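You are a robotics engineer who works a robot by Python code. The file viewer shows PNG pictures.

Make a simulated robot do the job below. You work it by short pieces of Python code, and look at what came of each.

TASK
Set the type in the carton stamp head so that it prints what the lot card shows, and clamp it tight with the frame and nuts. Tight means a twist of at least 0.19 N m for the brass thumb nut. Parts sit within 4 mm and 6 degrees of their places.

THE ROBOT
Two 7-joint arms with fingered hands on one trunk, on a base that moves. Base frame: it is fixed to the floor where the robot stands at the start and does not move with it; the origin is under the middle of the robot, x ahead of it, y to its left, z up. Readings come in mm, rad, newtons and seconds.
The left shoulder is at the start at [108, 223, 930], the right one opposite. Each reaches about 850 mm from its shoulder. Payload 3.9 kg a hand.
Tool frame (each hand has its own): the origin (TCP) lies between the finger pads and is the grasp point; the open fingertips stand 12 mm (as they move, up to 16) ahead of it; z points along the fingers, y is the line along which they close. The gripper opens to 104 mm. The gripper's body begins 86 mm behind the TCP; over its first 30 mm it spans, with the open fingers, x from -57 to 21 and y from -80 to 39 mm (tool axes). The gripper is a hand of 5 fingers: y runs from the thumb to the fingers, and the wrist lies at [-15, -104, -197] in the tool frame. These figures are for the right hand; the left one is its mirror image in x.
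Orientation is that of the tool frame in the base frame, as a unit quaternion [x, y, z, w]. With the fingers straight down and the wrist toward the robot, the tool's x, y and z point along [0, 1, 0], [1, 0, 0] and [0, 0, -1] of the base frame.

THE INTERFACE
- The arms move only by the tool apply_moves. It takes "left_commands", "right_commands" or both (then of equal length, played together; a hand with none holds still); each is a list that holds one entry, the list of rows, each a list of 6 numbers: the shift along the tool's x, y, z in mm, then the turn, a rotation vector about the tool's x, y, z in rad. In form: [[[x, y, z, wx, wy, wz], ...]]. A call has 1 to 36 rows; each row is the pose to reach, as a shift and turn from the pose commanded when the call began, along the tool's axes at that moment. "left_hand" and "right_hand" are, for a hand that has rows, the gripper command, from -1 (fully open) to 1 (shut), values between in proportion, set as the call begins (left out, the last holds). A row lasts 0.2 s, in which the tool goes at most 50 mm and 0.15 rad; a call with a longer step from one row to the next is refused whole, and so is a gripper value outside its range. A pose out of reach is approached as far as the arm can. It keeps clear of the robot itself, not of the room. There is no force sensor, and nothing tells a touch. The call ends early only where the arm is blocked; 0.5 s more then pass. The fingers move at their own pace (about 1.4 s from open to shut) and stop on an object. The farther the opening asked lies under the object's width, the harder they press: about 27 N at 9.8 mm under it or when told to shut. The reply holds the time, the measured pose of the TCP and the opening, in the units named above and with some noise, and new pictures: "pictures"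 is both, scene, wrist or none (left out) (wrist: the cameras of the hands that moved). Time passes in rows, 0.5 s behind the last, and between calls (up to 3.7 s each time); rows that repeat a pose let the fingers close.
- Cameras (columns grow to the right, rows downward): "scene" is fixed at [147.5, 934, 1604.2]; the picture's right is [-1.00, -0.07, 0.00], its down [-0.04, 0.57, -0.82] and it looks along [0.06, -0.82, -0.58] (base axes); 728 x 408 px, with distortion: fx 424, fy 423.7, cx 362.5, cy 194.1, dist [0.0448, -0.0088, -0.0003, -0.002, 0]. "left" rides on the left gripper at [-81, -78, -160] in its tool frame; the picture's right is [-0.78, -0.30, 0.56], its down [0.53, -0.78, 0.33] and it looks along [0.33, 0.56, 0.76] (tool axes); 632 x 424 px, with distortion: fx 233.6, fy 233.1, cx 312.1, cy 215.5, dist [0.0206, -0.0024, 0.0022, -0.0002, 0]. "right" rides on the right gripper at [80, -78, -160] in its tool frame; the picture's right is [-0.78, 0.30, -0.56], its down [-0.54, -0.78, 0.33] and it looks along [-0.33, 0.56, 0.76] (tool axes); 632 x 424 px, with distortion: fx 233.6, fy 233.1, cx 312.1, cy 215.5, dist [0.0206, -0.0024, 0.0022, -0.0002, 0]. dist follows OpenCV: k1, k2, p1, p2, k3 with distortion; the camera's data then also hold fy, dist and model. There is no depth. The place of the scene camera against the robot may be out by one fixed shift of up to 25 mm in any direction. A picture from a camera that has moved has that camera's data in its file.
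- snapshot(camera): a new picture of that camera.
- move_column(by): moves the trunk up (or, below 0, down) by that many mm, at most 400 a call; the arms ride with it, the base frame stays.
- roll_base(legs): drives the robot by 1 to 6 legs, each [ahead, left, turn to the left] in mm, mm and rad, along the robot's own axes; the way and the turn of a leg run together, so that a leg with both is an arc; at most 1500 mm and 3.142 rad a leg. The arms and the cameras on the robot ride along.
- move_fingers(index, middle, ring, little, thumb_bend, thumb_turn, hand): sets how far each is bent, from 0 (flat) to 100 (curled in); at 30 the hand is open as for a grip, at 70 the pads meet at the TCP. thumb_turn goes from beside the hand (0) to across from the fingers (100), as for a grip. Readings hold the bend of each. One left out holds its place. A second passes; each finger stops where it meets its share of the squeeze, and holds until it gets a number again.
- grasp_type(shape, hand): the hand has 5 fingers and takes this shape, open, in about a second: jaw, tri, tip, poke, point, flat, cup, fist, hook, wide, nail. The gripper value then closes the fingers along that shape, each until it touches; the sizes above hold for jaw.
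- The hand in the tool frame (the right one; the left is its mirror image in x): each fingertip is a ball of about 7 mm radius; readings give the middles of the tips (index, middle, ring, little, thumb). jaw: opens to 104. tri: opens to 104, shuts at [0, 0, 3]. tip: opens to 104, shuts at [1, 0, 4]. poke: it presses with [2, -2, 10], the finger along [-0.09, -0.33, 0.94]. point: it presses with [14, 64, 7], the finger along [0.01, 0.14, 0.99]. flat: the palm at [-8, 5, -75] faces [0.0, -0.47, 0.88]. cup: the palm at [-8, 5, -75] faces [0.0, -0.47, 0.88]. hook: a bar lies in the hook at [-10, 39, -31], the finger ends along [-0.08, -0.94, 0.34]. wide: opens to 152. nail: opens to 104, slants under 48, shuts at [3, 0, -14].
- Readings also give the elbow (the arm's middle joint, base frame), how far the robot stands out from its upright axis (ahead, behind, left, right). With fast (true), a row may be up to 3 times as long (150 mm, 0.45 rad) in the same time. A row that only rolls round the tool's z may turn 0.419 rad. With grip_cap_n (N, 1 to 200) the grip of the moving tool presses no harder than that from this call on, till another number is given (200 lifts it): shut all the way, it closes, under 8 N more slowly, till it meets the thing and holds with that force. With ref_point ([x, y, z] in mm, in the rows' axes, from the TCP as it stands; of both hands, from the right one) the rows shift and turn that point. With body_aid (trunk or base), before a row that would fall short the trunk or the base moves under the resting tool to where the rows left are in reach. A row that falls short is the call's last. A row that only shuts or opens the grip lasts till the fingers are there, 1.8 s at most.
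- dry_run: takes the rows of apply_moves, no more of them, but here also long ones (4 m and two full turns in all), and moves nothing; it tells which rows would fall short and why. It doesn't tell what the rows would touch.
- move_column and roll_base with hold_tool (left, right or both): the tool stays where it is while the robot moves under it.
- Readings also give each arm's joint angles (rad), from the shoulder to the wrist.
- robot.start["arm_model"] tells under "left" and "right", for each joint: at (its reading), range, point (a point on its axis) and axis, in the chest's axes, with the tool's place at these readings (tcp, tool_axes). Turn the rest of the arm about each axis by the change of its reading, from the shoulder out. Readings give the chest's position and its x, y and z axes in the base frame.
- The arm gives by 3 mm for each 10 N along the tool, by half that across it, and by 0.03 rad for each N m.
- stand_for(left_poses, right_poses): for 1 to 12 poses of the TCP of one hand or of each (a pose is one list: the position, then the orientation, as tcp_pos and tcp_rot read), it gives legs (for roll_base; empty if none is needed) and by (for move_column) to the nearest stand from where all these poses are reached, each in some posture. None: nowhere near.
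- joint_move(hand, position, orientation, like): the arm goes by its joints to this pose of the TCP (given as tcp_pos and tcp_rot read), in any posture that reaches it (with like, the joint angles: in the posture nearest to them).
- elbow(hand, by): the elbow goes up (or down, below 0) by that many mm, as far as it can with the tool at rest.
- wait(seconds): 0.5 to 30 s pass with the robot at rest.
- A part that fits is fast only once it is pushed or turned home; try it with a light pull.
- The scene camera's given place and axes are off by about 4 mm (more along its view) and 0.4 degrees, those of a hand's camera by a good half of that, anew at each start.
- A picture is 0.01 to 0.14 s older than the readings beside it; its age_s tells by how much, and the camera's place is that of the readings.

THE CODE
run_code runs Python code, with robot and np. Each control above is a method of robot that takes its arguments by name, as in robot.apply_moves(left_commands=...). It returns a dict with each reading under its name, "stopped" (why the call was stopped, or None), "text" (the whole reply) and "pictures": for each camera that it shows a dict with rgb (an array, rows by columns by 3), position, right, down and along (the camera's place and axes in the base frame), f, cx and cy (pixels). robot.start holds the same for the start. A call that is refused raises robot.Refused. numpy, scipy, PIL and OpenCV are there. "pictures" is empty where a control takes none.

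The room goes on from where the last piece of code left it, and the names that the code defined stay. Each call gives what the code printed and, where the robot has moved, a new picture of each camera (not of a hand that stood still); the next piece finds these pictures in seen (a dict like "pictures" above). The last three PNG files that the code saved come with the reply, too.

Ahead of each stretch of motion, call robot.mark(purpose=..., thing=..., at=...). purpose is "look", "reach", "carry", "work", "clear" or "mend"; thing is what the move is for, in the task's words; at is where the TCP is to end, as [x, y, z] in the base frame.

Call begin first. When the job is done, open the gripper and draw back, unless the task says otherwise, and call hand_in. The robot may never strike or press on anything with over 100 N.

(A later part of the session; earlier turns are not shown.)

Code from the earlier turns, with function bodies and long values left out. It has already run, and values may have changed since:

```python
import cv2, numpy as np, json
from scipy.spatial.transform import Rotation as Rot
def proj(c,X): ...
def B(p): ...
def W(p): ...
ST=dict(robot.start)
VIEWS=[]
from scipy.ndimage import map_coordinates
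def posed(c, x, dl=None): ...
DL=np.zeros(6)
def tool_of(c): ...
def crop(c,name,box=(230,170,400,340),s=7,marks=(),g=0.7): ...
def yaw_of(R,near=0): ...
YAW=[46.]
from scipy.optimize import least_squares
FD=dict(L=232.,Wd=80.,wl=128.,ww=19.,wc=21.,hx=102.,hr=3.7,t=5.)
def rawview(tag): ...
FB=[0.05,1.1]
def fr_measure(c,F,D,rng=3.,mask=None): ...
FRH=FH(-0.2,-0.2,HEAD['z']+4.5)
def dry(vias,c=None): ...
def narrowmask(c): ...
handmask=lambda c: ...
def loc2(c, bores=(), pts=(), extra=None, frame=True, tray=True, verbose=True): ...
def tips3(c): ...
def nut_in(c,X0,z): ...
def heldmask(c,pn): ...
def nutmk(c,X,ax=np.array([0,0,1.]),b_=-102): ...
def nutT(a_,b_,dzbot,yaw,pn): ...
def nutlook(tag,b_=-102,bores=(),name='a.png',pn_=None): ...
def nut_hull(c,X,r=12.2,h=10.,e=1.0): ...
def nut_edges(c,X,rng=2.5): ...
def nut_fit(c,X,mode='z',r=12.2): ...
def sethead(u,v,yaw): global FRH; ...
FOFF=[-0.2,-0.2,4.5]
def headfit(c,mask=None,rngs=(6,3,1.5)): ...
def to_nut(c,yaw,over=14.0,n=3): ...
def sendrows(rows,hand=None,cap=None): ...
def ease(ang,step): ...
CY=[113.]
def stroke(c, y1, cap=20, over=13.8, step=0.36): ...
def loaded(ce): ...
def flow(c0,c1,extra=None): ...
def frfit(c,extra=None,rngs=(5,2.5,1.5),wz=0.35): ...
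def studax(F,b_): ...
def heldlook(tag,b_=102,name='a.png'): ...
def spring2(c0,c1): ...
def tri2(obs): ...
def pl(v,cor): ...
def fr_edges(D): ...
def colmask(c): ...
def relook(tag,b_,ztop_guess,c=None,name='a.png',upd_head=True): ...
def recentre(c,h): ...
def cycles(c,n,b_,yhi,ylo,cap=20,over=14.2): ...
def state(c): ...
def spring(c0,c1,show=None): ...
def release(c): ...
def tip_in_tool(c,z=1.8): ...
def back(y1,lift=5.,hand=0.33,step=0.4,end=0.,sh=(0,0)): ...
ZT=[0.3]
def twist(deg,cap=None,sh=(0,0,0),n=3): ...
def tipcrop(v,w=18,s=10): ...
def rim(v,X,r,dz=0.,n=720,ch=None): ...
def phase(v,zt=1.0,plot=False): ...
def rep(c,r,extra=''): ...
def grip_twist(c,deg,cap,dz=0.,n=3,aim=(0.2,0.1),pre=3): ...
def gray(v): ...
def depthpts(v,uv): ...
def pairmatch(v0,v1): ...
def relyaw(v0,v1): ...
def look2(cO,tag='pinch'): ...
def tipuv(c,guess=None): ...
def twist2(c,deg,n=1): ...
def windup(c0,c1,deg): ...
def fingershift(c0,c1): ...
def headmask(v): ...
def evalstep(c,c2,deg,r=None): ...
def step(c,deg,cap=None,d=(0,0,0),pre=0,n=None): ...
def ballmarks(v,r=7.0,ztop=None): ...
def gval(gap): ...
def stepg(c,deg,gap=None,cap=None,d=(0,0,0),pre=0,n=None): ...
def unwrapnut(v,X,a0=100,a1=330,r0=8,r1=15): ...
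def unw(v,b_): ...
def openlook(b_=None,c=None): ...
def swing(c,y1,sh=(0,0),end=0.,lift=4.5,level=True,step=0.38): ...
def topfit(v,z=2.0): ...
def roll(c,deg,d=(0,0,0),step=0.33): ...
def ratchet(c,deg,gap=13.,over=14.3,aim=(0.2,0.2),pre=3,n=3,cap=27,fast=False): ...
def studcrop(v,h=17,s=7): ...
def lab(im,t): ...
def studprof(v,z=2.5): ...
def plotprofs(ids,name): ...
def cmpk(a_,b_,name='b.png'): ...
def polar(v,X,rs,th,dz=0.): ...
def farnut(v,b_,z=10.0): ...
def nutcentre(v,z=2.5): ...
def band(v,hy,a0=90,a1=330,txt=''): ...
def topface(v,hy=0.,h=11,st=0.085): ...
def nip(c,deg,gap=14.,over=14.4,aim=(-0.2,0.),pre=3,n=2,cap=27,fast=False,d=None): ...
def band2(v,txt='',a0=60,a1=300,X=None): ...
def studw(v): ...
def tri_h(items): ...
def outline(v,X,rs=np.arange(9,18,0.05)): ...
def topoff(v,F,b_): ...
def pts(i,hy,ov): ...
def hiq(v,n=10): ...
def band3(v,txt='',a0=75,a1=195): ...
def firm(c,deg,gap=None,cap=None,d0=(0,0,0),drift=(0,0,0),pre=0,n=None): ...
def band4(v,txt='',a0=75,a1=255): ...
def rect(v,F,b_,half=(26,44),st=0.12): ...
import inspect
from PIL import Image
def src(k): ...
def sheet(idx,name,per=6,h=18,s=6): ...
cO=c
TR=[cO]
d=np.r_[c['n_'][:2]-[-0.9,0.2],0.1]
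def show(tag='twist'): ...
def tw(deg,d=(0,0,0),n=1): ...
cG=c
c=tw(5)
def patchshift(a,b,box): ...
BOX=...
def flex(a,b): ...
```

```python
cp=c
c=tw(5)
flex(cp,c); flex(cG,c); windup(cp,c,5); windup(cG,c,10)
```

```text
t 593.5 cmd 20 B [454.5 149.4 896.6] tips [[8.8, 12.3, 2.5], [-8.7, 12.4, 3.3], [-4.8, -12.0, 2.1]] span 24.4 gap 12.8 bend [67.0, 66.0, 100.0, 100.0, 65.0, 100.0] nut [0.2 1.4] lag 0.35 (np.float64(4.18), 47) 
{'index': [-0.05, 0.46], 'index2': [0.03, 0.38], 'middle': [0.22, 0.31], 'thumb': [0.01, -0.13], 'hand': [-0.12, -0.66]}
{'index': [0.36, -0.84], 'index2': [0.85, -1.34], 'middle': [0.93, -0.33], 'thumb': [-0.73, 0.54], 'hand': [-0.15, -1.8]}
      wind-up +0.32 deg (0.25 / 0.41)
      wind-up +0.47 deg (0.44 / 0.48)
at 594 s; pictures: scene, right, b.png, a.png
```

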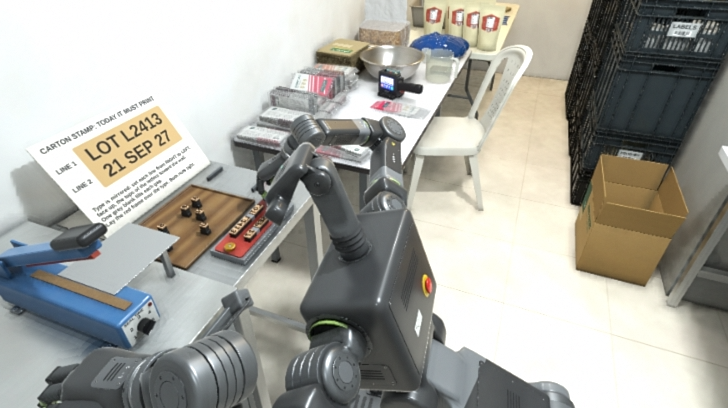

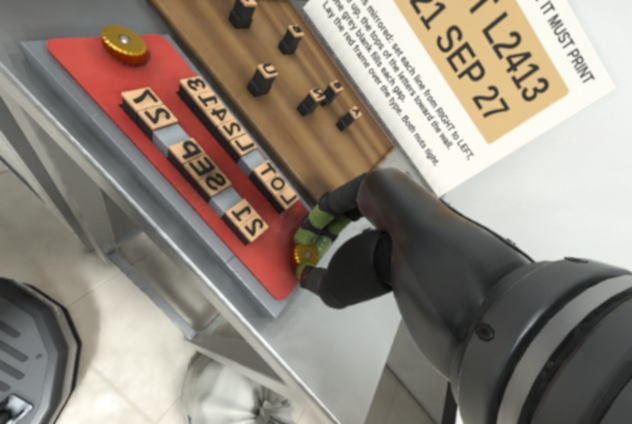

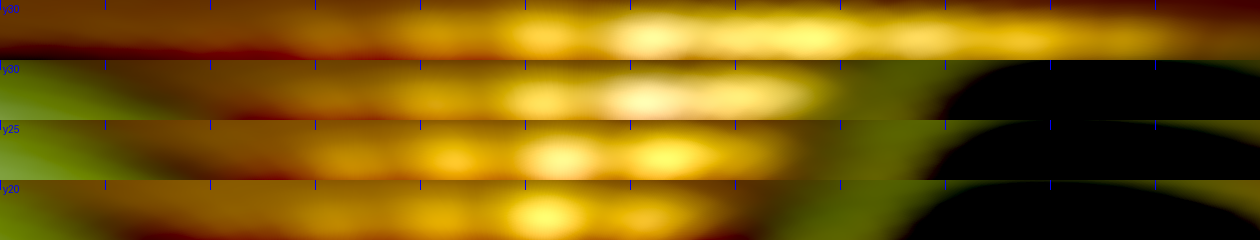

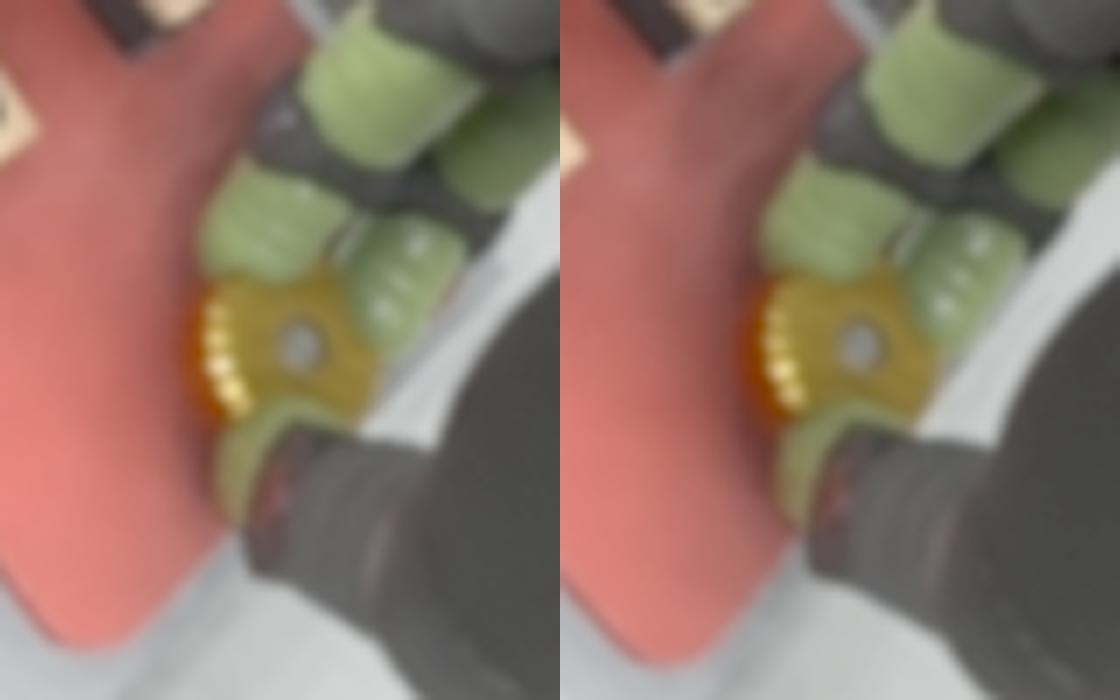

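```python
cp=c
c=tw(5)
flex(cp,c); flex(cG,c); windup(cp,c,5); windup(cG,c,15)
```

```text
t 594.2 cmd 15 B [454.  148.  896.6] tips [[8.7, 12.1, 3.0], [-8.7, 12.4, 3.3], [-1.4, -12.4, 2.2]] span 24.6 gap 13.4 bend [66.0, 67.0, 100.0, 100.0, 65.0, 100.0] nut [1.2 2.1] lag 0.08 (np.float64(4.15), 46) 
{'index': [0.13, 0.73], 'index2': [0.08, 0.35], 'middle': [0.24, -0.02], 'thumb': [1.29, -0.99], 'hand': [0.14, -0.75]}
{'index': [0.61, -0.1], 'index2': [0.73, -0.98], 'middle': [1.16, -0.34], 'thumb': [0.74, -0.61], 'hand': [0.33, -2.13]}
      wind-up -0.30 deg (-0.31 / -0.28)
      wind-up +0.18 deg (0.03 / 0.26)
at 594 s; pictures: scene, right, b.png, a.png
```

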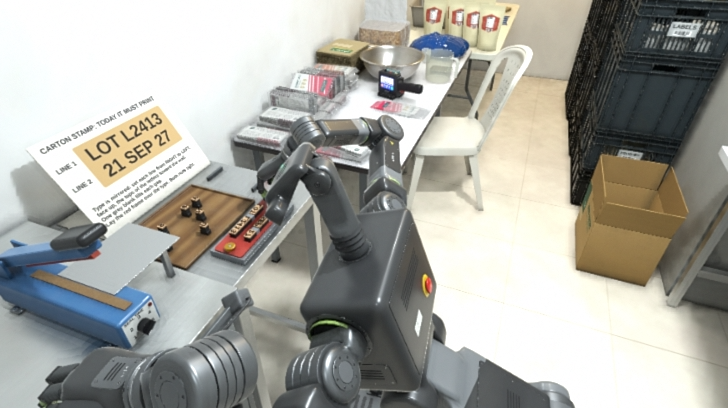

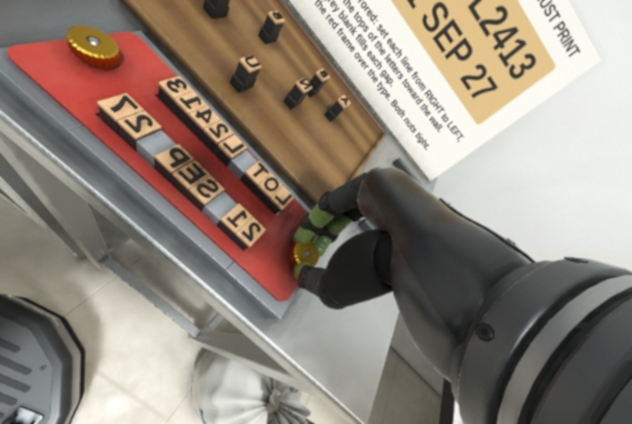

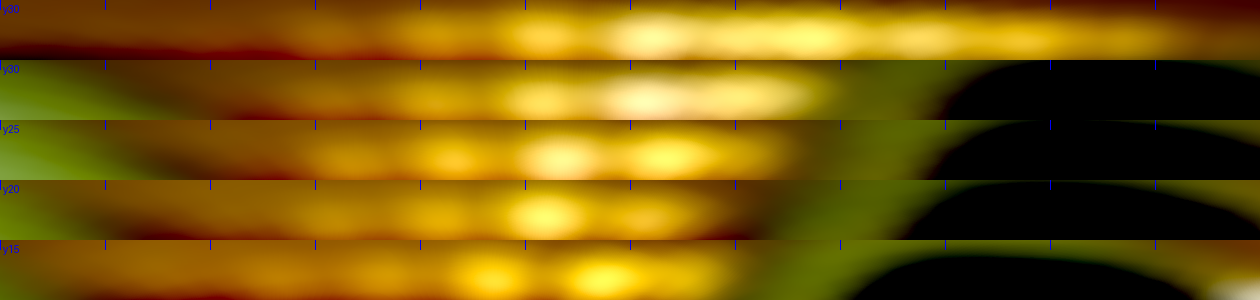

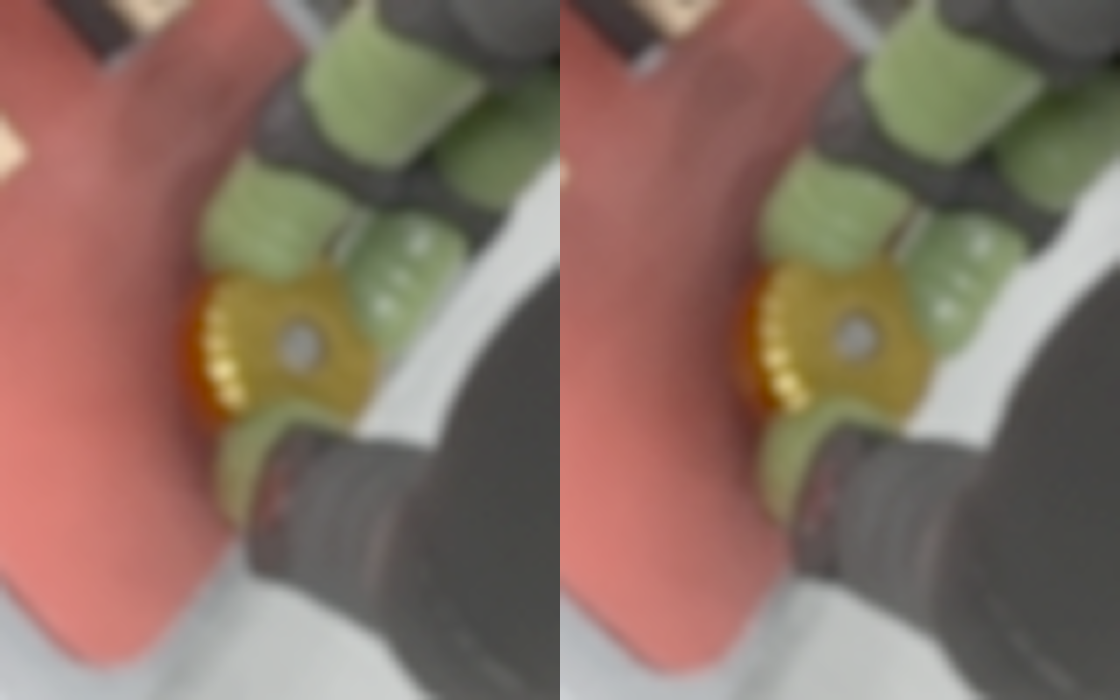

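```python
for k in range(3):
    cp=c
    c=tw(5,d=(0.4 if c['n_'][0]>0.7 else 0,0,0))
    flex(cG,c); windup(cp,c,5)
    if abs(c['n_'][0])>2.5 or ST['right_finger_gap']<10.5: break
```

```text
t 595.0 cmd 10 B [455.8 150.3 896.1] tips [[7.9, 11.9, 3.7], [-8.7, 12.4, 3.3], [-4.6, -10.8, 2.0]] span 23.0 gap 12.2 bend [66.0, 67.0, 100.0, 100.0, 65.0, 100.0] nut [1.9 1. ] lag -0.03 (np.float64(3.73), 74) 
{'index': [0.38, -0.96], 'index2': [-0.01, -1.76], 'middle': [1.08, -0.85], 'thumb': [-1.54, 0.97], 'hand': [-0.85, -3.24]}
      wind-up -0.13 deg (-0.10 / -0.16)
t 595.7 cmd 5 B [455.9 150.9 896.4] tips [[9.3, 11.7, 3.6], [-9.6, 11.9, 3.9], [-6.3, -12.0, 1.8]] span 23.8 gap 10.6 bend [66.0, 67.0, 100.0, 100.0, 65.0, 100.0] nut [1.6 0.5] lag 0.34 (np.float64(3.06), 106) 
{'index': [0.96, -1.87], 'index2': [0.31, -2.67], 'middle': [0.93, -1.26], 'thumb': [-1.74, 0.49], 'hand': [-0.2, -3.47]}
      wind-up +0.28 deg (0.27 / 0.30)
t 596.5 cmd 0 B [454.7 150.8 896.8] tips [[9.3, 11.7, 3.6], [-9.6, 11.9, 3.9], [-4.1, -14.4, 1.4]] span 26.2 gap 12.3 bend [66.0, 66.0, 100.0, 100.0, 65.0, 100.0] nut [1.1 0.8] lag 0.34 (np.float64(3.45), 81) 
{'index': [1.11, -1.19], 'index2': [0.68, -1.92], 'middle': [1.15, -0.7], 'thumb': [-0.87, -1.5], 'hand': [-0.09, -3.94]}
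      wind-up +0.02 deg (0.05 / -0.01)
at 596 s; pictures: scene, right, b.png, a.png
```

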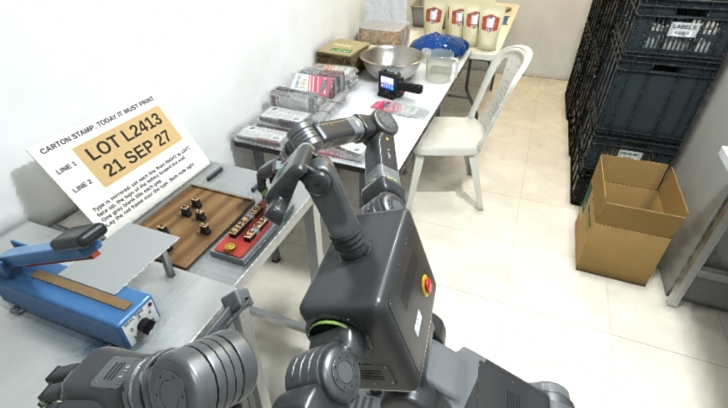

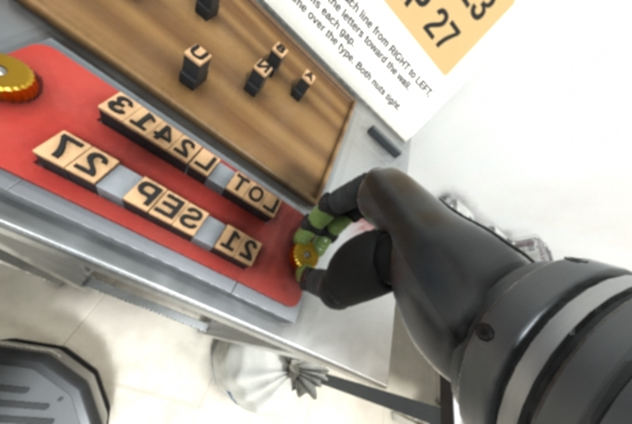

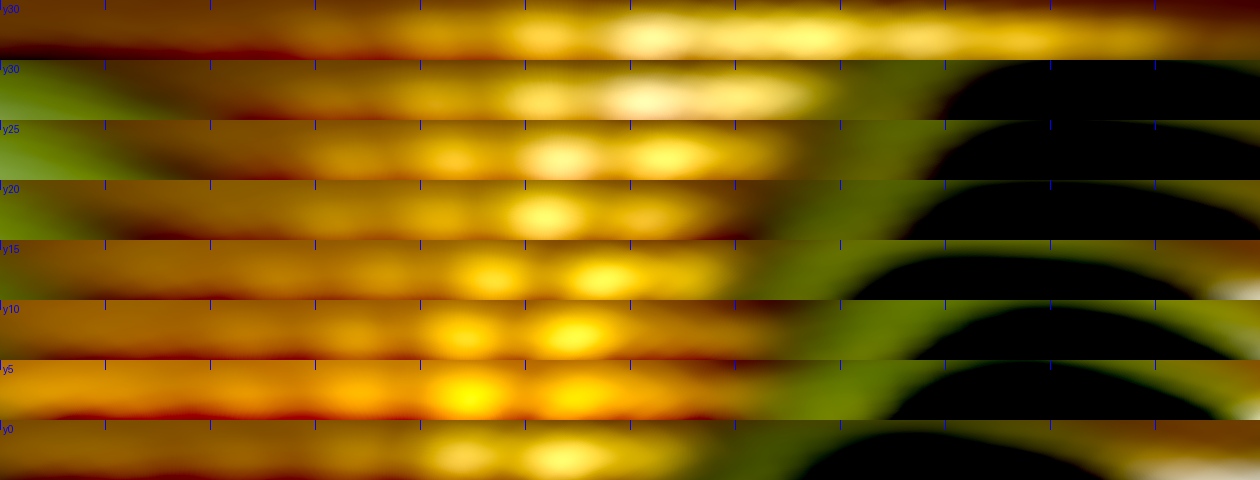

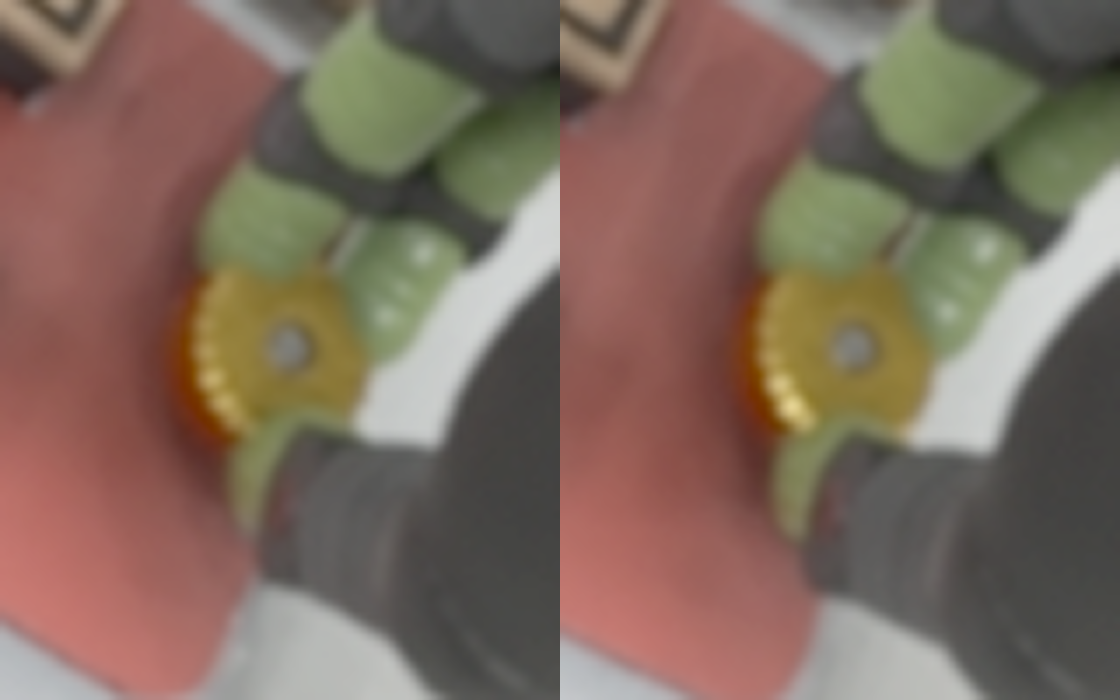

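```python
cp=c
r=sendrows([np.zeros(6)],0.33)
c=show('released'); x=spring(cp,c)
```

```text
t 598.0 cmd 0 B [454.5 153.  896.3] tips [[8.8, 27.0, 3.4], [-8.5, 28.3, 4.2], [0.5, -27.0, 2.7]] span 54.6 gap 38.7 bend [55.0, 53.0, 96.0, 98.0, 56.0, 100.0] nut [-0.4  1.3] lag 0.27 (np.float64(3.36), 85) 
n 197 near 41 turn deg (u,v,z) [0.045 0.069 0.029] TCP shift [-0.59  1.02  0.66] sd [0.01 0.01 0.01 0.04 0.07 0.06] mad 0.09 -> twist -0.02 N m
at 598 s; pictures: scene, right, b.png, a.png
```

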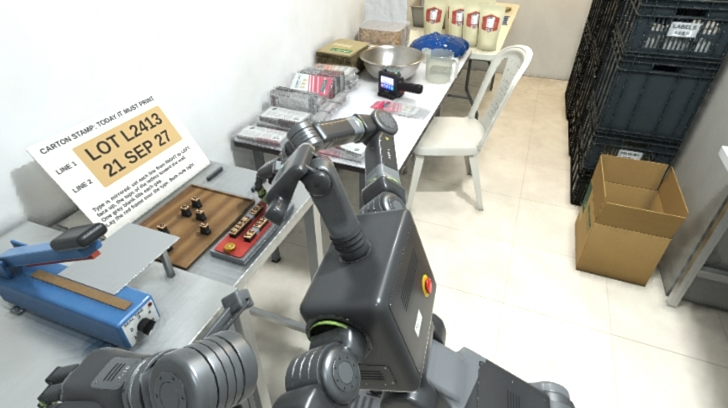

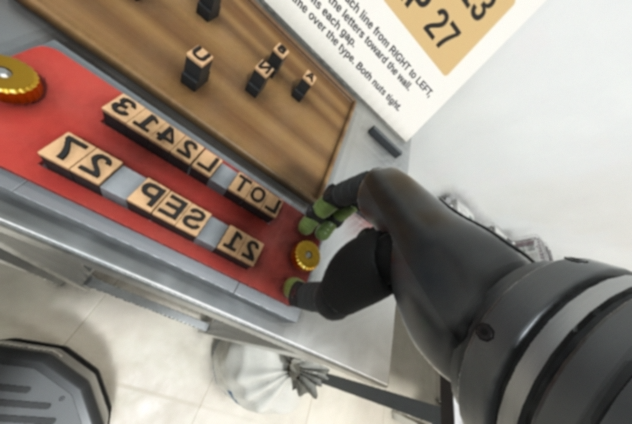

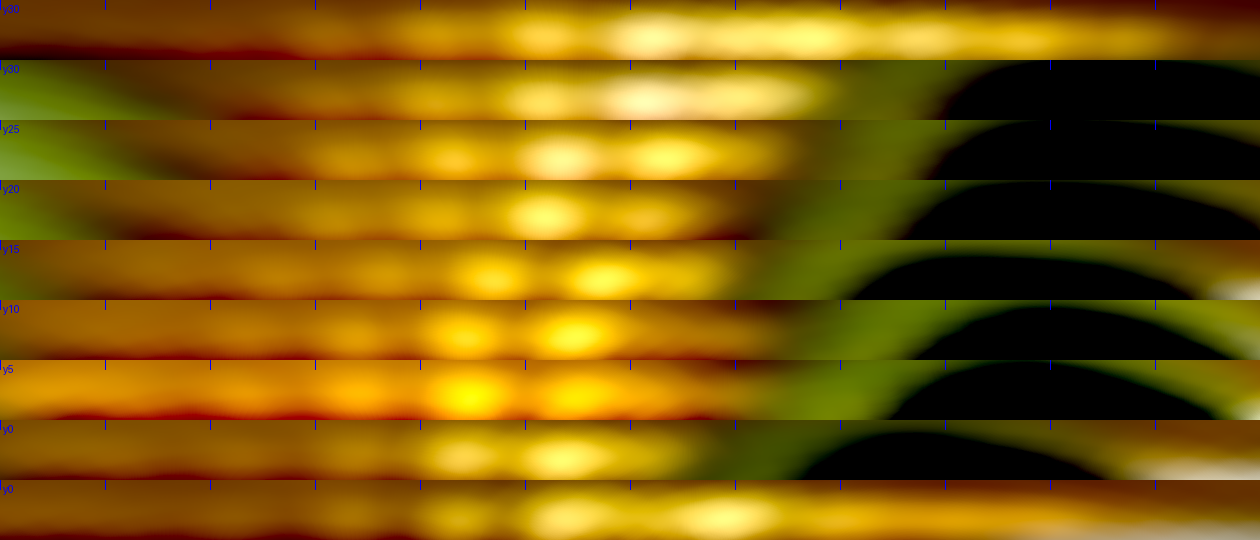

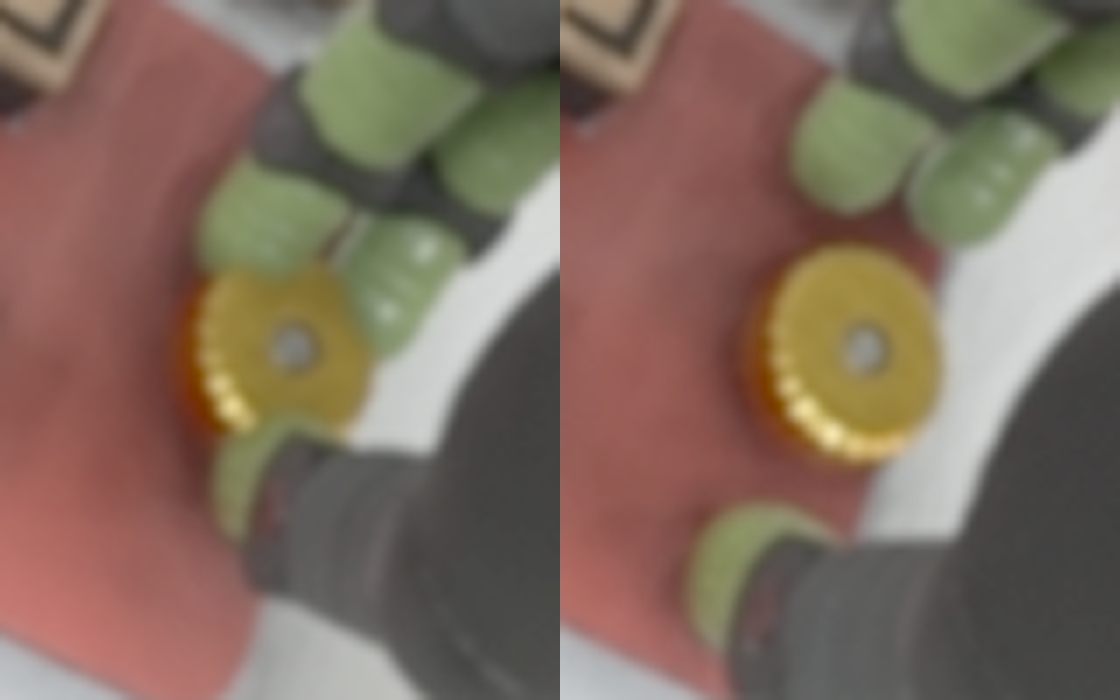

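```python
def at(v,P,h=26,s=8,g=.7):
    uv=proj(v,np.atleast_2d(W(np.array(P,float))))[0]; M_=np.array([[1/s,0,uv[0]-h],[0,1/s,uv[1]-h]]); im=cv2.warpAffine(v['rgb'].astype(np.float32),M_,(2*h*s,2*h*s),flags=cv2.INTER_CUBIC|cv2.WARP_INVERSE_MAP)
    return (np.clip(im/255,0,1)**g*255).astype(np.uint8)
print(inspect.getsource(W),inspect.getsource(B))
n=len(VIEWS); ims=[at(VIEWS[i],(453.5,354,888),h=34,s=6) for i in (276,n-6,n-5,n-4)]
ims2=[at(VIEWS[140],(453,80,866),h=34,s=6),at(VIEWS[141],(453,80,866),h=34,s=6),at(VIEWS[142],(453,80,866),h=34,s=6),at(VIEWS[143],(461,146,900),h=34,s=6)]
Image.fromarray(np.vstack([np.hstack(ims),np.hstack(ims2)])).save('a.png')
# tips projected on the open view
v=c; P=v['tp']+v['tips'][[0,1,4]]@v['tR'].T
crop(v,'b.png',box=(270,200,350,310),s=9,g=.7,marks=[proj(v,p[None]) for p in P])
```

```text
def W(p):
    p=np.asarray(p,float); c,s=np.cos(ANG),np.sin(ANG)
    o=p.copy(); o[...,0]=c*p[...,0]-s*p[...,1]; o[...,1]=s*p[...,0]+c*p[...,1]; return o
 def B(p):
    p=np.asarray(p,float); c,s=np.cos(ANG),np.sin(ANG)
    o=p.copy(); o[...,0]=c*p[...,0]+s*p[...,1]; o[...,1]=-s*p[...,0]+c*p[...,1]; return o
at 598 s; pictures: a.png, b.png
```

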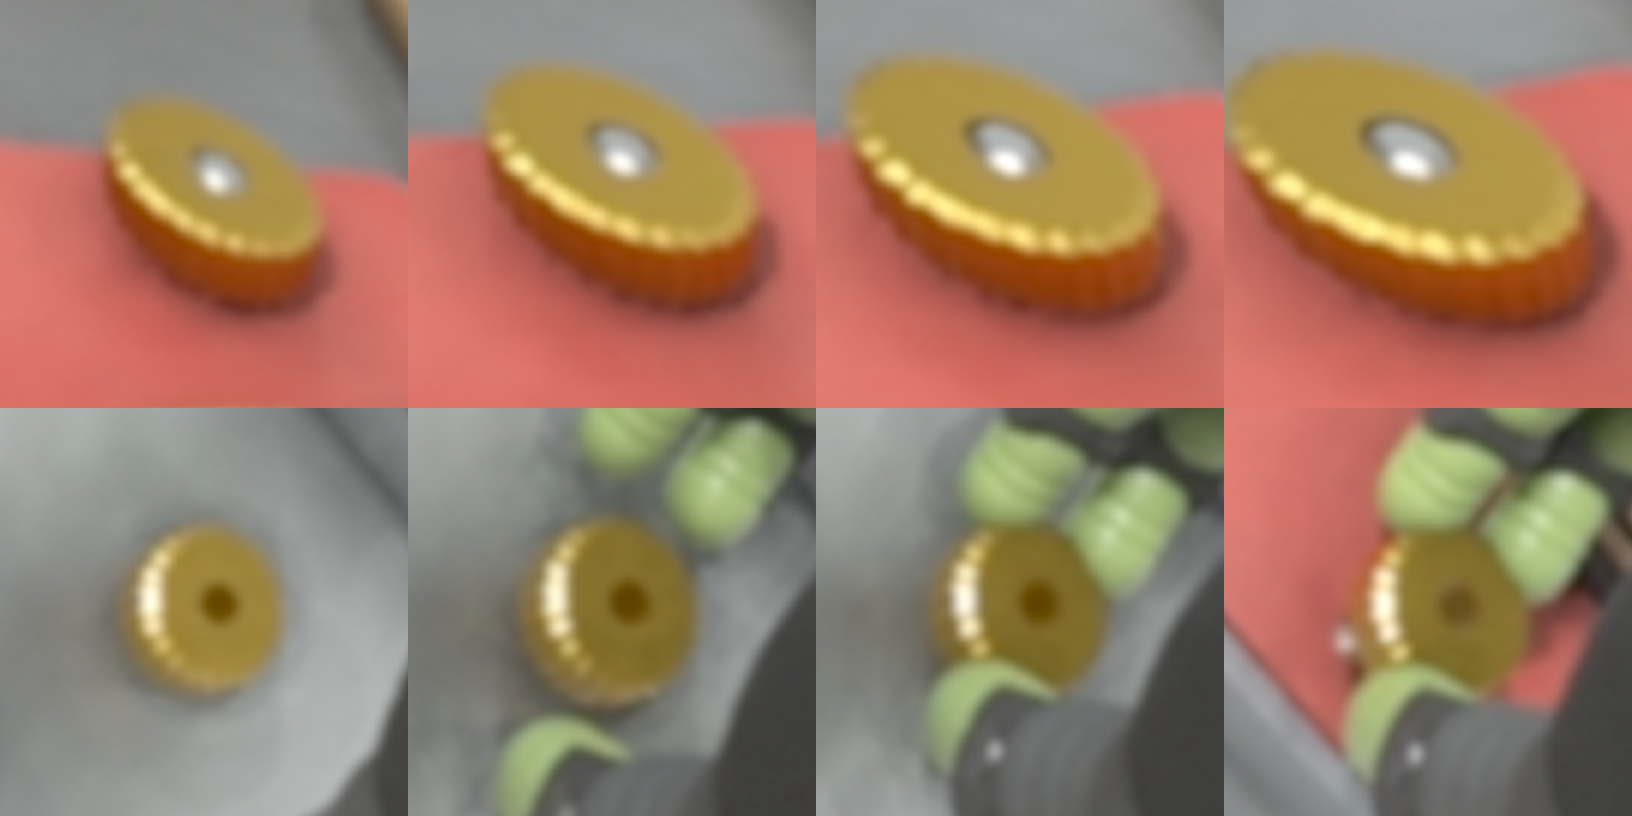

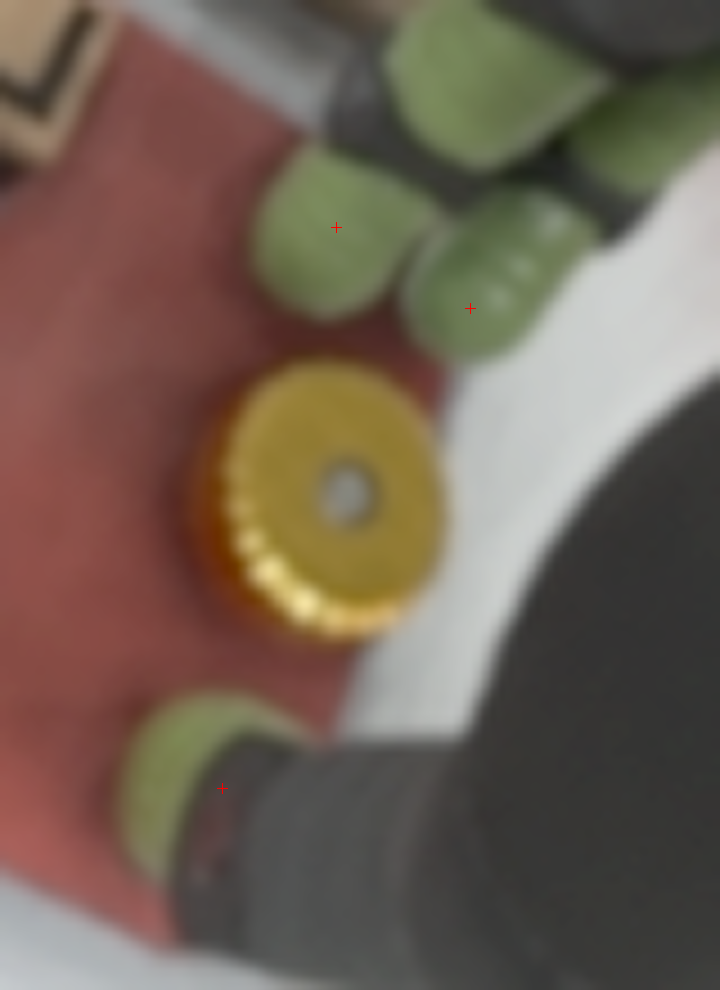

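```python
import io, contextlib
print(FRH, FD, FB, FOFF)
FR0=FRH.copy()
res={}
lastF=None
for i in list(range(146,len(VIEWS))):
    v=VIEWS[i]
    if 'F' in v and v['F'] is not None: lastF=np.array(v['F'])
    if lastF is None or 'tips' not in v or 'hover' in v['tag'] or 'N2' in v['tag'] or 'head' in v['tag'] or 'lifted' in v['tag']: continue
    w=dict(v)
    if 'tp' not in w: w.update(posed(w,np.zeros(6),DL)); w['tp'],w['tR']=tool_of(w)
    FRH[:]=np.r_[lastF[:2],882.3,lastF[3:]][:len(FRH)]
    try:
        with contextlib.redirect_stdout(io.StringIO()) as f_:
            F,M=frfit(w,colmask(w),(3,2,1.2),0.05)
        s_=f_.getvalue().strip(); rms=float(s_.split('rms')[-1])
        T=v['tips'][[0,1,4]]; sp=(T[0,1]+T[1,1])/2-T[2,1]
        res[i]=(w['tp'][2]-F[2],sp,len(M),rms,yaw_of(v['R'],20))
        if sp<45: print(i,v['tag'][:7],'y%.0f'%res[i][4],'over %.1f'%res[i][0],'span %.1f'%sp,'n',len(M),'rms',rms,'F',F[:4].round(1))
    except Exception as e: print(i,'fail')
FRH[:]=FR0
```

```text
[454.833 251.722 882.383 -89.572   0.      0.   ] {'L': 232.0, 'Wd': 80.0, 'wl': 128.4, 'ww': 19.2, 'wc': 21.0, 'hx': 102.0, 'hr': 3.7, 't': 0.0} [0.05, 1.1] [-0.2, -0.2, 4.8]
162 end R y-85 over 13.6 span 29.6 n 18 rms 0.12 F [453.3 249.9 882.3 -91.5]
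164 end y-98 over 13.4 span 29.9 n 14 rms 0.13 F [453.6 248.4 882.3 -92. ]
166 end y-98 over 12.4 span 30.9 n 13 rms 0.11 F [452.3 248.5 882.3 -92.7]
167 now y-98 over 12.4 span 30.9 n 13 rms 0.11 F [452.2 248.5 882.3 -92.7]
169 end y-85 over 12.9 span 30.2 n 10 rms 0.03 F [450.3 248.  882.3 -93.6]
175 on stud y116 over 24.5 span 30.1 n 31 rms 0.06 F [450.9 247.5 881.7 -93.3]
176 above s y116 over 26.3 span 30.1 n 27 rms 0.05 F [448.9 247.8 881.2 -93.5]
177 on stud y116 over 22.0 span 30.8 n 28 rms 0.04 F [449.4 247.3 881.2 -93.5]
178 end L1 y-75 over 16.4 span 30.9 n 35 rms 0.31 F [450.1 246.  881.1 -93.7]
180 end y-75 over 14.0 span 31.0 n 37 rms 0.25 F [450.7 246.9 882.1 -94.1]
182 end y-75 over 14.3 span 30.8 n 37 rms 0.25 F [452.  246.3 881.1 -94.4]
184 end y-75 over 14.9 span 31.5 n 35 rms 0.24 F [451.6 247.1 881.  -94.8]
186 end y-75 over 14.7 span 30.3 n 38 rms 0.3 F [453.  247.3 880.8 -94.6]
188 end y-75 over 14.1 span 31.0 n 38 rms 0.34 F [452.4 248.2 881.6 -95.2]
190 end y-75 over 13.3 span -0.7 n 19 rms 0.28 F [425.2 247.5 882.3 -80.7]
193 slid L y15 over 13.7 span 30.7 n 0 rms 0.0 F [625.3 256.5 882.3 -93.5]
194 twist y-3 over 14.2 span 30.6 n 28 rms 0.29 F [450.1 249.  882.2 -93.8]
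195 twist y-39 over 13.7 span 31.4 n 0 rms 0.0 F [   8.9  253.4  882.3 -115.3]
196 twist y-75 over 13.3 span 30.2 n 20 rms 0.27 F [441.9 248.1 882.3 -89.4]
199 twist y15 over 13.7 span 31.2 n 28 rms 0.1 F [450.6 247.  882.3 -94.4]
200 twist y-15 over 12.4 span 31.1 n 33 rms 0.2 F [450.2 249.5 882.3 -94.5]
201 twist y-45 over 14.6 span 31.1 n 19 rms 0.19 F [451.  245.8 881.1 -94. ]
202 twist y-75 over 12.8 span 28.4 n 34 rms 0.35 F [450.  248.6 883.1 -94.7]
205 twist y25 over 13.2 span 31.2 n 28 rms 0.06 F [450.9 248.  881.1 -94.6]
206 twist y-25 over 11.8 span 23.0 n 25 rms 0.28 F [451.6 246.8 881.5 -94.5]
209 twist y50 over 12.5 span 39.3 n 0 rms 0.0 F [ 299.4  492.6  882.3 -275.1]
210 twist y40 over 12.2 span 31.4 n 22 rms 0.04 F [450.5 246.5 882.3 -94.7]
211 twist y33 over 12.4 span 32.1 n 22 rms 0.07 F [451.6 247.7 882.3 -94.9]
212 twist y27 over 12.2 span 30.2 n 28 rms 0.14 F [450.  247.4 883.3 -94.8]
214 twist y7 over 13.0 span 31.5 n 27 rms 0.11 F [453.4 246.8 882.3 -95.2]
215 twist y-1 over 12.7 span 31.8 n 32 rms 0.12 F [453.  245.2 882.3 -95.6]
216 twist y-11 over 12.4 span 31.6 n 29 rms 0.18 F [451.7 245.8 882.2 -95.8]
217 twist y-17 over 12.5 span 32.0 n 28 rms 0.18 F [451.  245.7 882.3 -95.7]
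218 twist y-37 over 12.8 span 7.4 n 0 rms 0.0 F [179.3 267.1 882.3 -94.6]
221 slid L y47 over 12.2 span 24.1 n 0 rms 0.0 F [324.  252.6 882.3 -91.2]
223 twist y27 over 11.3 span 24.9 n 16 rms 0.65 F [443.7 249.4 882.2 -91.6]
226 pinch y27 over 16.0 span 38.0 n 2 rms 0.0 F [439.9 279.8 882.3 -60. ]
227 pinch y15 over 15.4 span 39.9 n 3 rms 0.0 F [446.6 248.3 882.3 -92.5]
230 twist y25 over 12.4 span 20.8 n 12 rms 0.03 F [450.  242.4 882.1 -94.6]
233 pinch y25 over 12.7 span 13.1 n 13 rms 0.07 F [451.1 357.9 882.3 -93. ]
236 twist y110 over 15.2 span 36.1 n 54 rms 0.06 F [446.  243.3 881.8 -93. ]
237 twist y90 over 13.4 span 27.8 n 72 rms 0.2 F [444.7 242.7 881.6 -92.9]
238 twist y70 over 13.6 span 28.1 n 64 rms 0.17 F [445.8 244.8 882.5 -92.9]
239 twist y50 over 13.8 span 24.1 n 58 rms 0.11 F [446.1 242.4 881.1 -92.9]
241 twist y40 over 14.0 span 10.0 n 60 rms 0.1 F [447.2 238.6 882.6 -92.3]
243 twist y60 over 14.2 span 24.2 n 50 rms 0.15 F [446.8 240.6 880.5 -92.2]
244 twist y52 over 14.3 span 26.5 n 47 rms 0.12 F [447.8 240.5 880.7 -92.3]
245 twist y44 over 13.6 span 27.3 n 57 rms 0.12 F [446.5 240.4 882.  -92.5]
247 twist y-22 over 14.6 span 25.0 n 23 rms 0.07 F [450.  276.7 880.8 -92.6]
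248 twist y-29 over 14.2 span 22.6 n 24 rms 0.08 F [447.7 243.  881.5 -92.4]
250 twist y50 over 14.1 span 33.5 n 56 rms 0.14 F [447.4 241.8 881.9 -92.4]
251 twist y13 over 13.5 span 33.4 n 57 rms 0.06 F [448.5 241.6 883.2 -92.9]
252 twist y-24 over 14.6 span 27.1 n 0 rms 0.0 F [434.7   4.5 882.3 -92.8]
254 twist y18 over 15.1 span 28.4 n 57 rms 0.09 F [447.6 242.5 881.5 -93.4]
255 twist y-65 over 14.2 span 28.6 n 14 rms 0.07 F [448.5 243.5 882.3 -93. ]
257 twist y38 over 13.2 span 17.1 n 66 rms 0.1 F [444.2 248.3 882.2 -93.9]
261 twist y8 over 14.3 span 30.6 n 53 rms 0.09 F [444.  251.4 881.5 -95.1]
262 pull y8 over 14.8 span 34.4 n 51 rms 0.09 F [444.5 250.4 881.5 -94.9]
263 twist y0 over 14.5 span 34.2 n 39 rms 0.08 F [444.  251.5 883.3 -95.1]
265 slid R y0 over 13.9 span 26.4 n 39 rms 0.07 F [452.9 252.  882.3 -90.3]
266 twist y-22 over 14.3 span 28.9 n 1 rms 0.0 F [ 441.   234.   882.3 -119. ]
267 twist y-26 over 13.3 span 29.1 n 0 rms 0.0 F [443.9 250.9 882.3 -95.1]
270 twist y0 over 13.7 span 30.5 n 38 rms 0.1 F [454.7 252.  882.  -89.8]
271 twist y-5 over 14.5 span 27.8 n 31 rms 0.07 F [454.7 252.  879.9 -89.8]
272 twist y-27 over 13.7 span 25.6 n 0 rms 0.0 F [459.6  28.2 882.3 -90.2]
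273 pull y-27 over 16.9 span 27.9 n 8 rms 0.17 F [457.1 183.2 879.  -89.5]
274 twist y-80 over 15.0 span 28.3 n 20 rms 0.13 F [453.3 251.6 882.3 -89.7]
277 grip y30 over 13.3 span 26.1 n 42 rms 0.08 F [455.3 252.9 882.2 -89.5]
278 twist y25 over 13.5 span 23.3 n 44 rms 0.08 F [456.5 252.6 881.8 -89.4]
279 twist y20 over 13.3 span 24.4 n 43 rms 0.08 F [456.3 253.3 882.6 -89.5]
280 twist y15 over 13.4 span 24.6 n 43 rms 0.08 F [454.4 253.5 882.4 -89.5]
281 twist y10 over 13.9 span 23.0 n 41 rms 0.09 F [454.7 253.7 881.6 -89.5]
282 twist y5 over 13.9 span 23.8 n 27 rms 0.07 F [455.7 254.1 882.4 -89.5]
283 twist y0 over 13.9 span 26.2 n 31 rms 0.07 F [455.7 254.1 882.5 -89.5]
at 598 s; pictures: none, as the robot has not moved
```

```python
def inview(v,P):
    X=W(np.array(P,float)); d=X-v['position']
    if d@v['along']<40: return None
    uv=proj(v,X[None])[0]
    return uv if (15<uv[0]<617 and 15<uv[1]<409) else None
for i in range(171,235):
    v=VIEWS[i]; uv=inview(v,(446,146,892))
    if uv is not None: print(i,v['tag'],'y%.0f'%yaw_of(v['R'],20),uv.round(0),'dist %.0f'%np.linalg.norm(W(np.array([446,146,892.]))-v['position']),end=' | ')
```

```text
171 hover N2 y110 [373. 198.] dist 275 | 172 at N2 y76 [341. 145.] dist 248 | 173 grip N2 y76 [342. 145.] dist 247 | 178 end L1 y-75 [383. 156.] dist 349 | 180 end y-75 [384. 155.] dist 349 | 182 end y-75 [386. 157.] dist 348 | 184 end y-75 [385. 157.] dist 350 | 186 end y-75 [386. 157.] dist 350 | 188 end y-75 [386. 157.] dist 349 | 190 end y-75 [385. 157.] dist 350 | 194 twist y-3 [450. 347.] dist 336 | 195 twist y-39 [430. 238.] dist 353 | 196 twist y-75 [386. 157.] dist 348 | 197 released y-75 [386. 156.] dist 349 | 200 twist y-15 [449. 306.] dist 344 | 201 twist y-45 [423. 223.] dist 354 | 202 twist y-75 [386. 156.]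 dist 350 | 203 released y-75 [386. 157.] dist 350 | 206 twist y-25 [444. 277.] dist 350 | 207 released y-25 [442. 277.] dist 350 | 214 twist y7 [451. 388.] dist 325 | 215 twist y-1 [451. 357.] dist 331 | 216 twist y-11 [449. 322.] dist 340 | 217 twist y-17 [447. 302.] dist 344 | 218 twist y-37 [432. 246.] dist 351 | 234 hover nut R y110 [304. 261.] dist 213 |
at 598 s; pictures: none, as the robot has not moved
```

```python
ZT[0]=1.7
c['n_']=tip_in_tool(c,ZT[0])[1]; print(c['n_'])
# keep the nut 1.5 mm toward the middle finger's side after the swing
a_=np.radians(36); want=Rot.from_rotvec([0,0,-a_]).apply([-1.5,0.3,0])[:2]
sh=c['n_'][:2]-want; print(sh)
c=swing(c,36,sh=sh,end=0.,lift=3.0)
c=hiq(c,8); TR=[c]; cO=c; print(studw(c))
```

```text
[-0.97  1.96  1.7 ]
[0.067 0.836]
swing t 599.5 5 rows None lev [-0.    -0.002  0.   ]
frame [455.17 254.38 882.75 -89.48] 38 sd [0.09 0.15 0.14 0.04] rms 0.05
over frame 13.88 stud axis in tool [0.33 1.43] stud tip [-0.51  0.33] knurl 3.8 12.5 3.3 tool z [ 0.004 -0.003 -1.   ] [[9.2, 24.5, 4.1], [-9.2, 24.0, 3.9], [-0.1, -26.0, 4.1]]
(np.float64(4.74), 75)
at 600 s; pictures: scene, right, a.png
```

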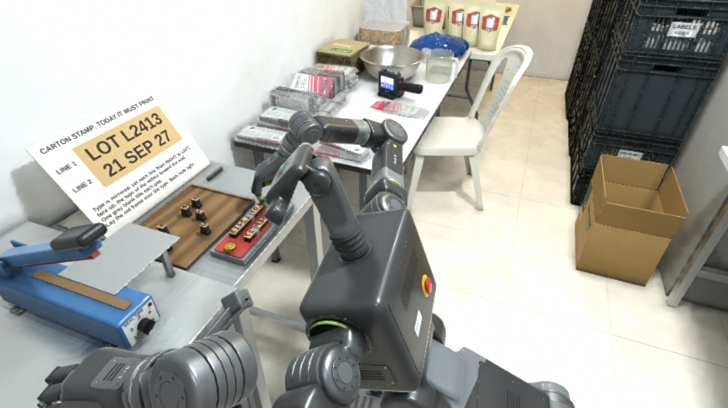

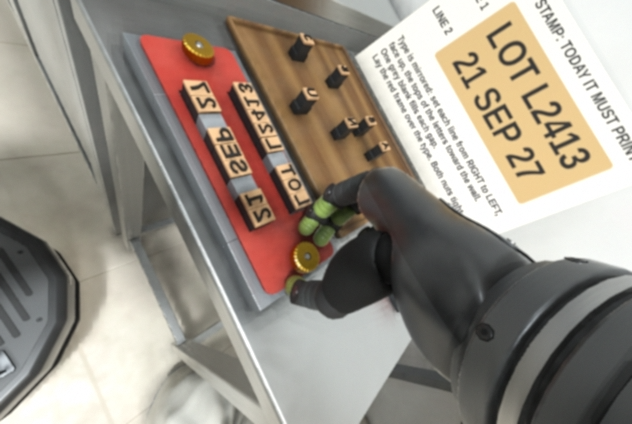

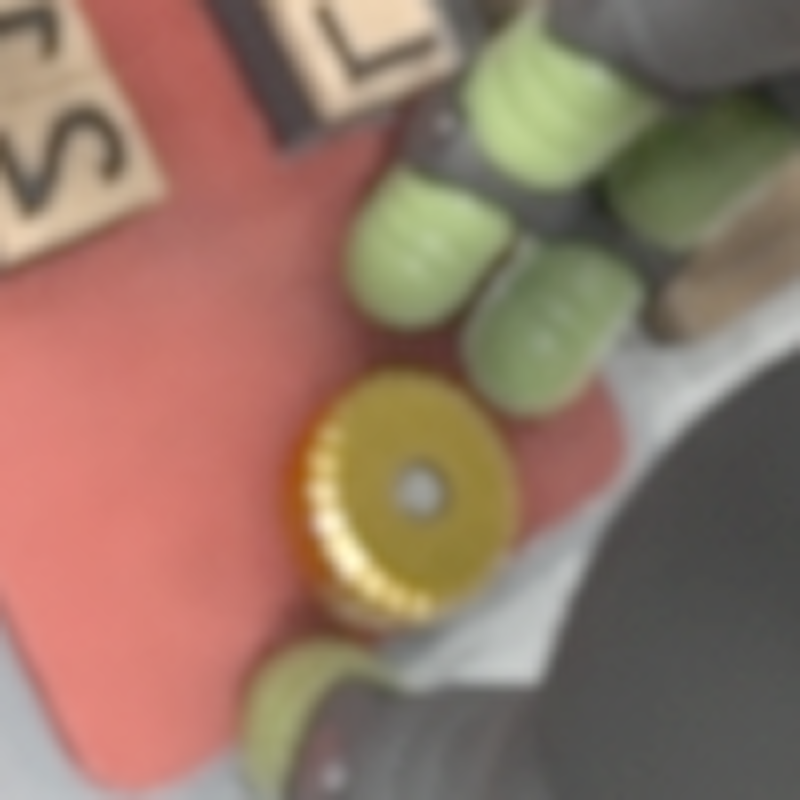

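```python
d=np.array([0.6,0,0.])
rows=[np.r_[d,0,0,0]]*4+[np.r_[d,0,0,np.radians(12)]]
r=sendrows(rows,gval(9),27); CY[0]-=12; YAW[0]=CY[0]; ZT[0]-=0.8
c=show(); cG=c
for k in range(3):
    if abs(c['n_'][0])>2.8 or ST['right_finger_gap']<10.0: break
    cp=c; c=tw(12); flex(cG,c)
```

```text
t 601.5 cmd 24 B [455.6 151.5 895.3] tips [[9.1, 15.2, 1.5], [-10.1, 14.6, 2.0], [-8.0, -15.8, 0.8]] span 30.7 gap 17.9 bend [66.0, 67.0, 100.0, 100.0, 62.0, 100.0] nut [-0.3  1.4] lag 0.32 (np.float64(4.35), 61) 
t 602.2 cmd 12 B [456.  150.3 896.9] tips [[8.3, 15.0, 3.1], [-9.7, 3.9, -1.9], [-2.1, -1.6, -2.2]] span 11.0 gap 15.4 bend [65.0, 72.0, 100.0, 100.0, 66.0, 100.0] nut [-5.   1.2] lag 0.25 (np.float64(-1.08), 3) 
{'index': [-0.19, -4.97], 'index2': [-0.73, -4.61], 'middle': [-0.72, -3.37], 'thumb': [10.08, -21.97], 'hand': [-2.92, -3.02]}
at 602 s; pictures: scene, right, b.png, a.png
```

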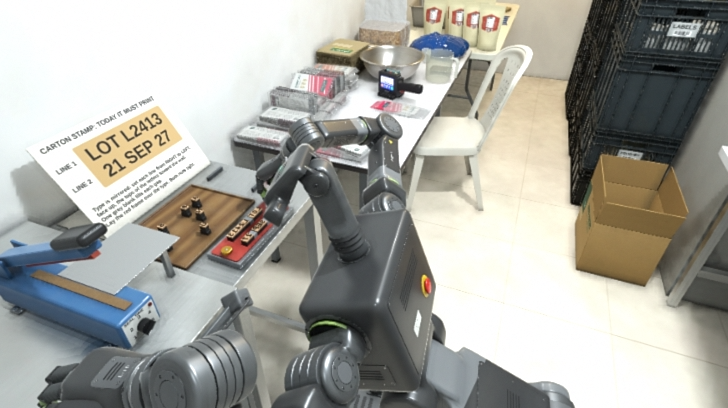

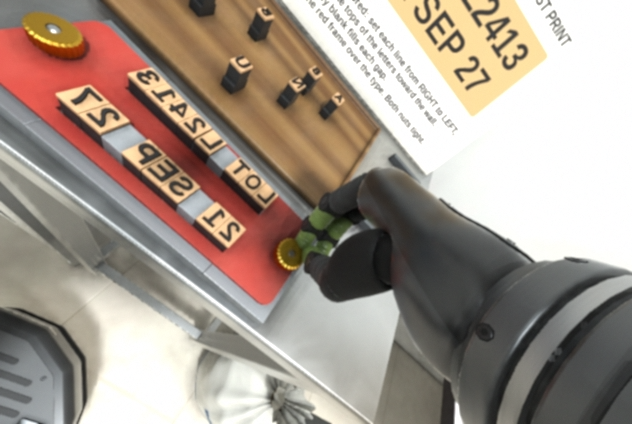

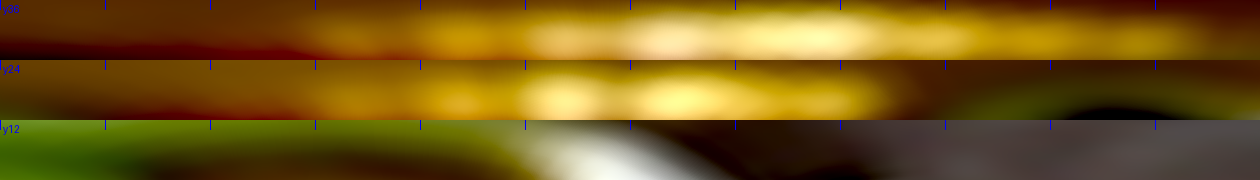

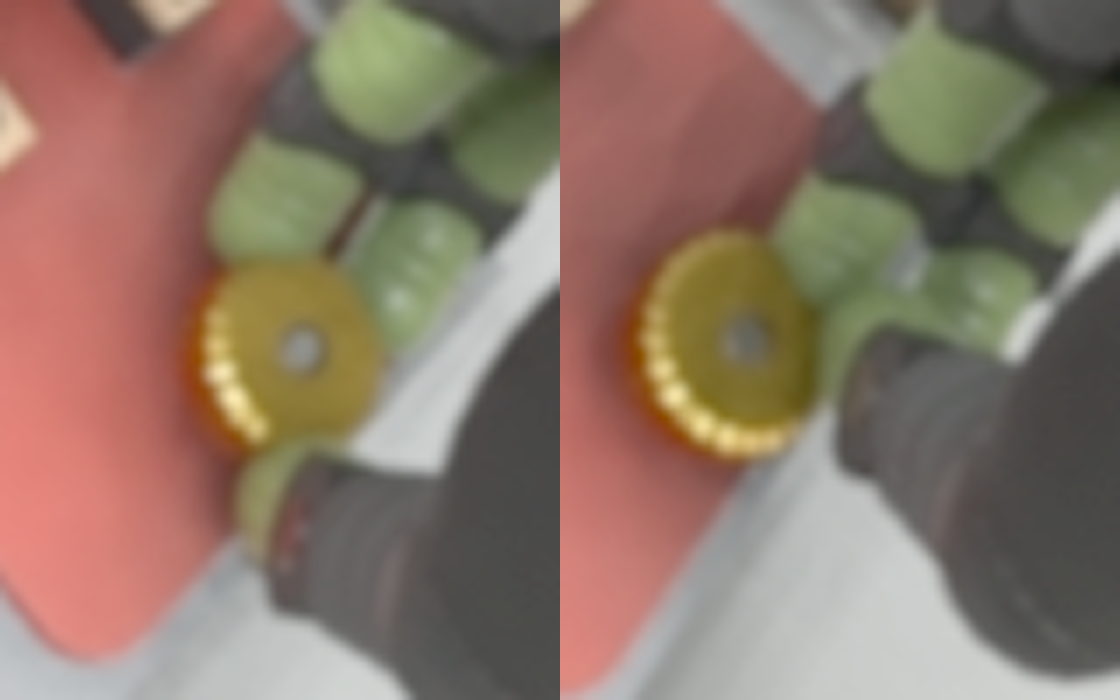

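```python
import matplotlib
print(matplotlib.__version__)
```

```text
Traceback (most recent call last):
  File "code342", line 1, in <module>
    import matplotlib
ModuleNotFoundError: No module named 'matplotlib'
at 602 s; pictures: none, as the robot has not moved
```

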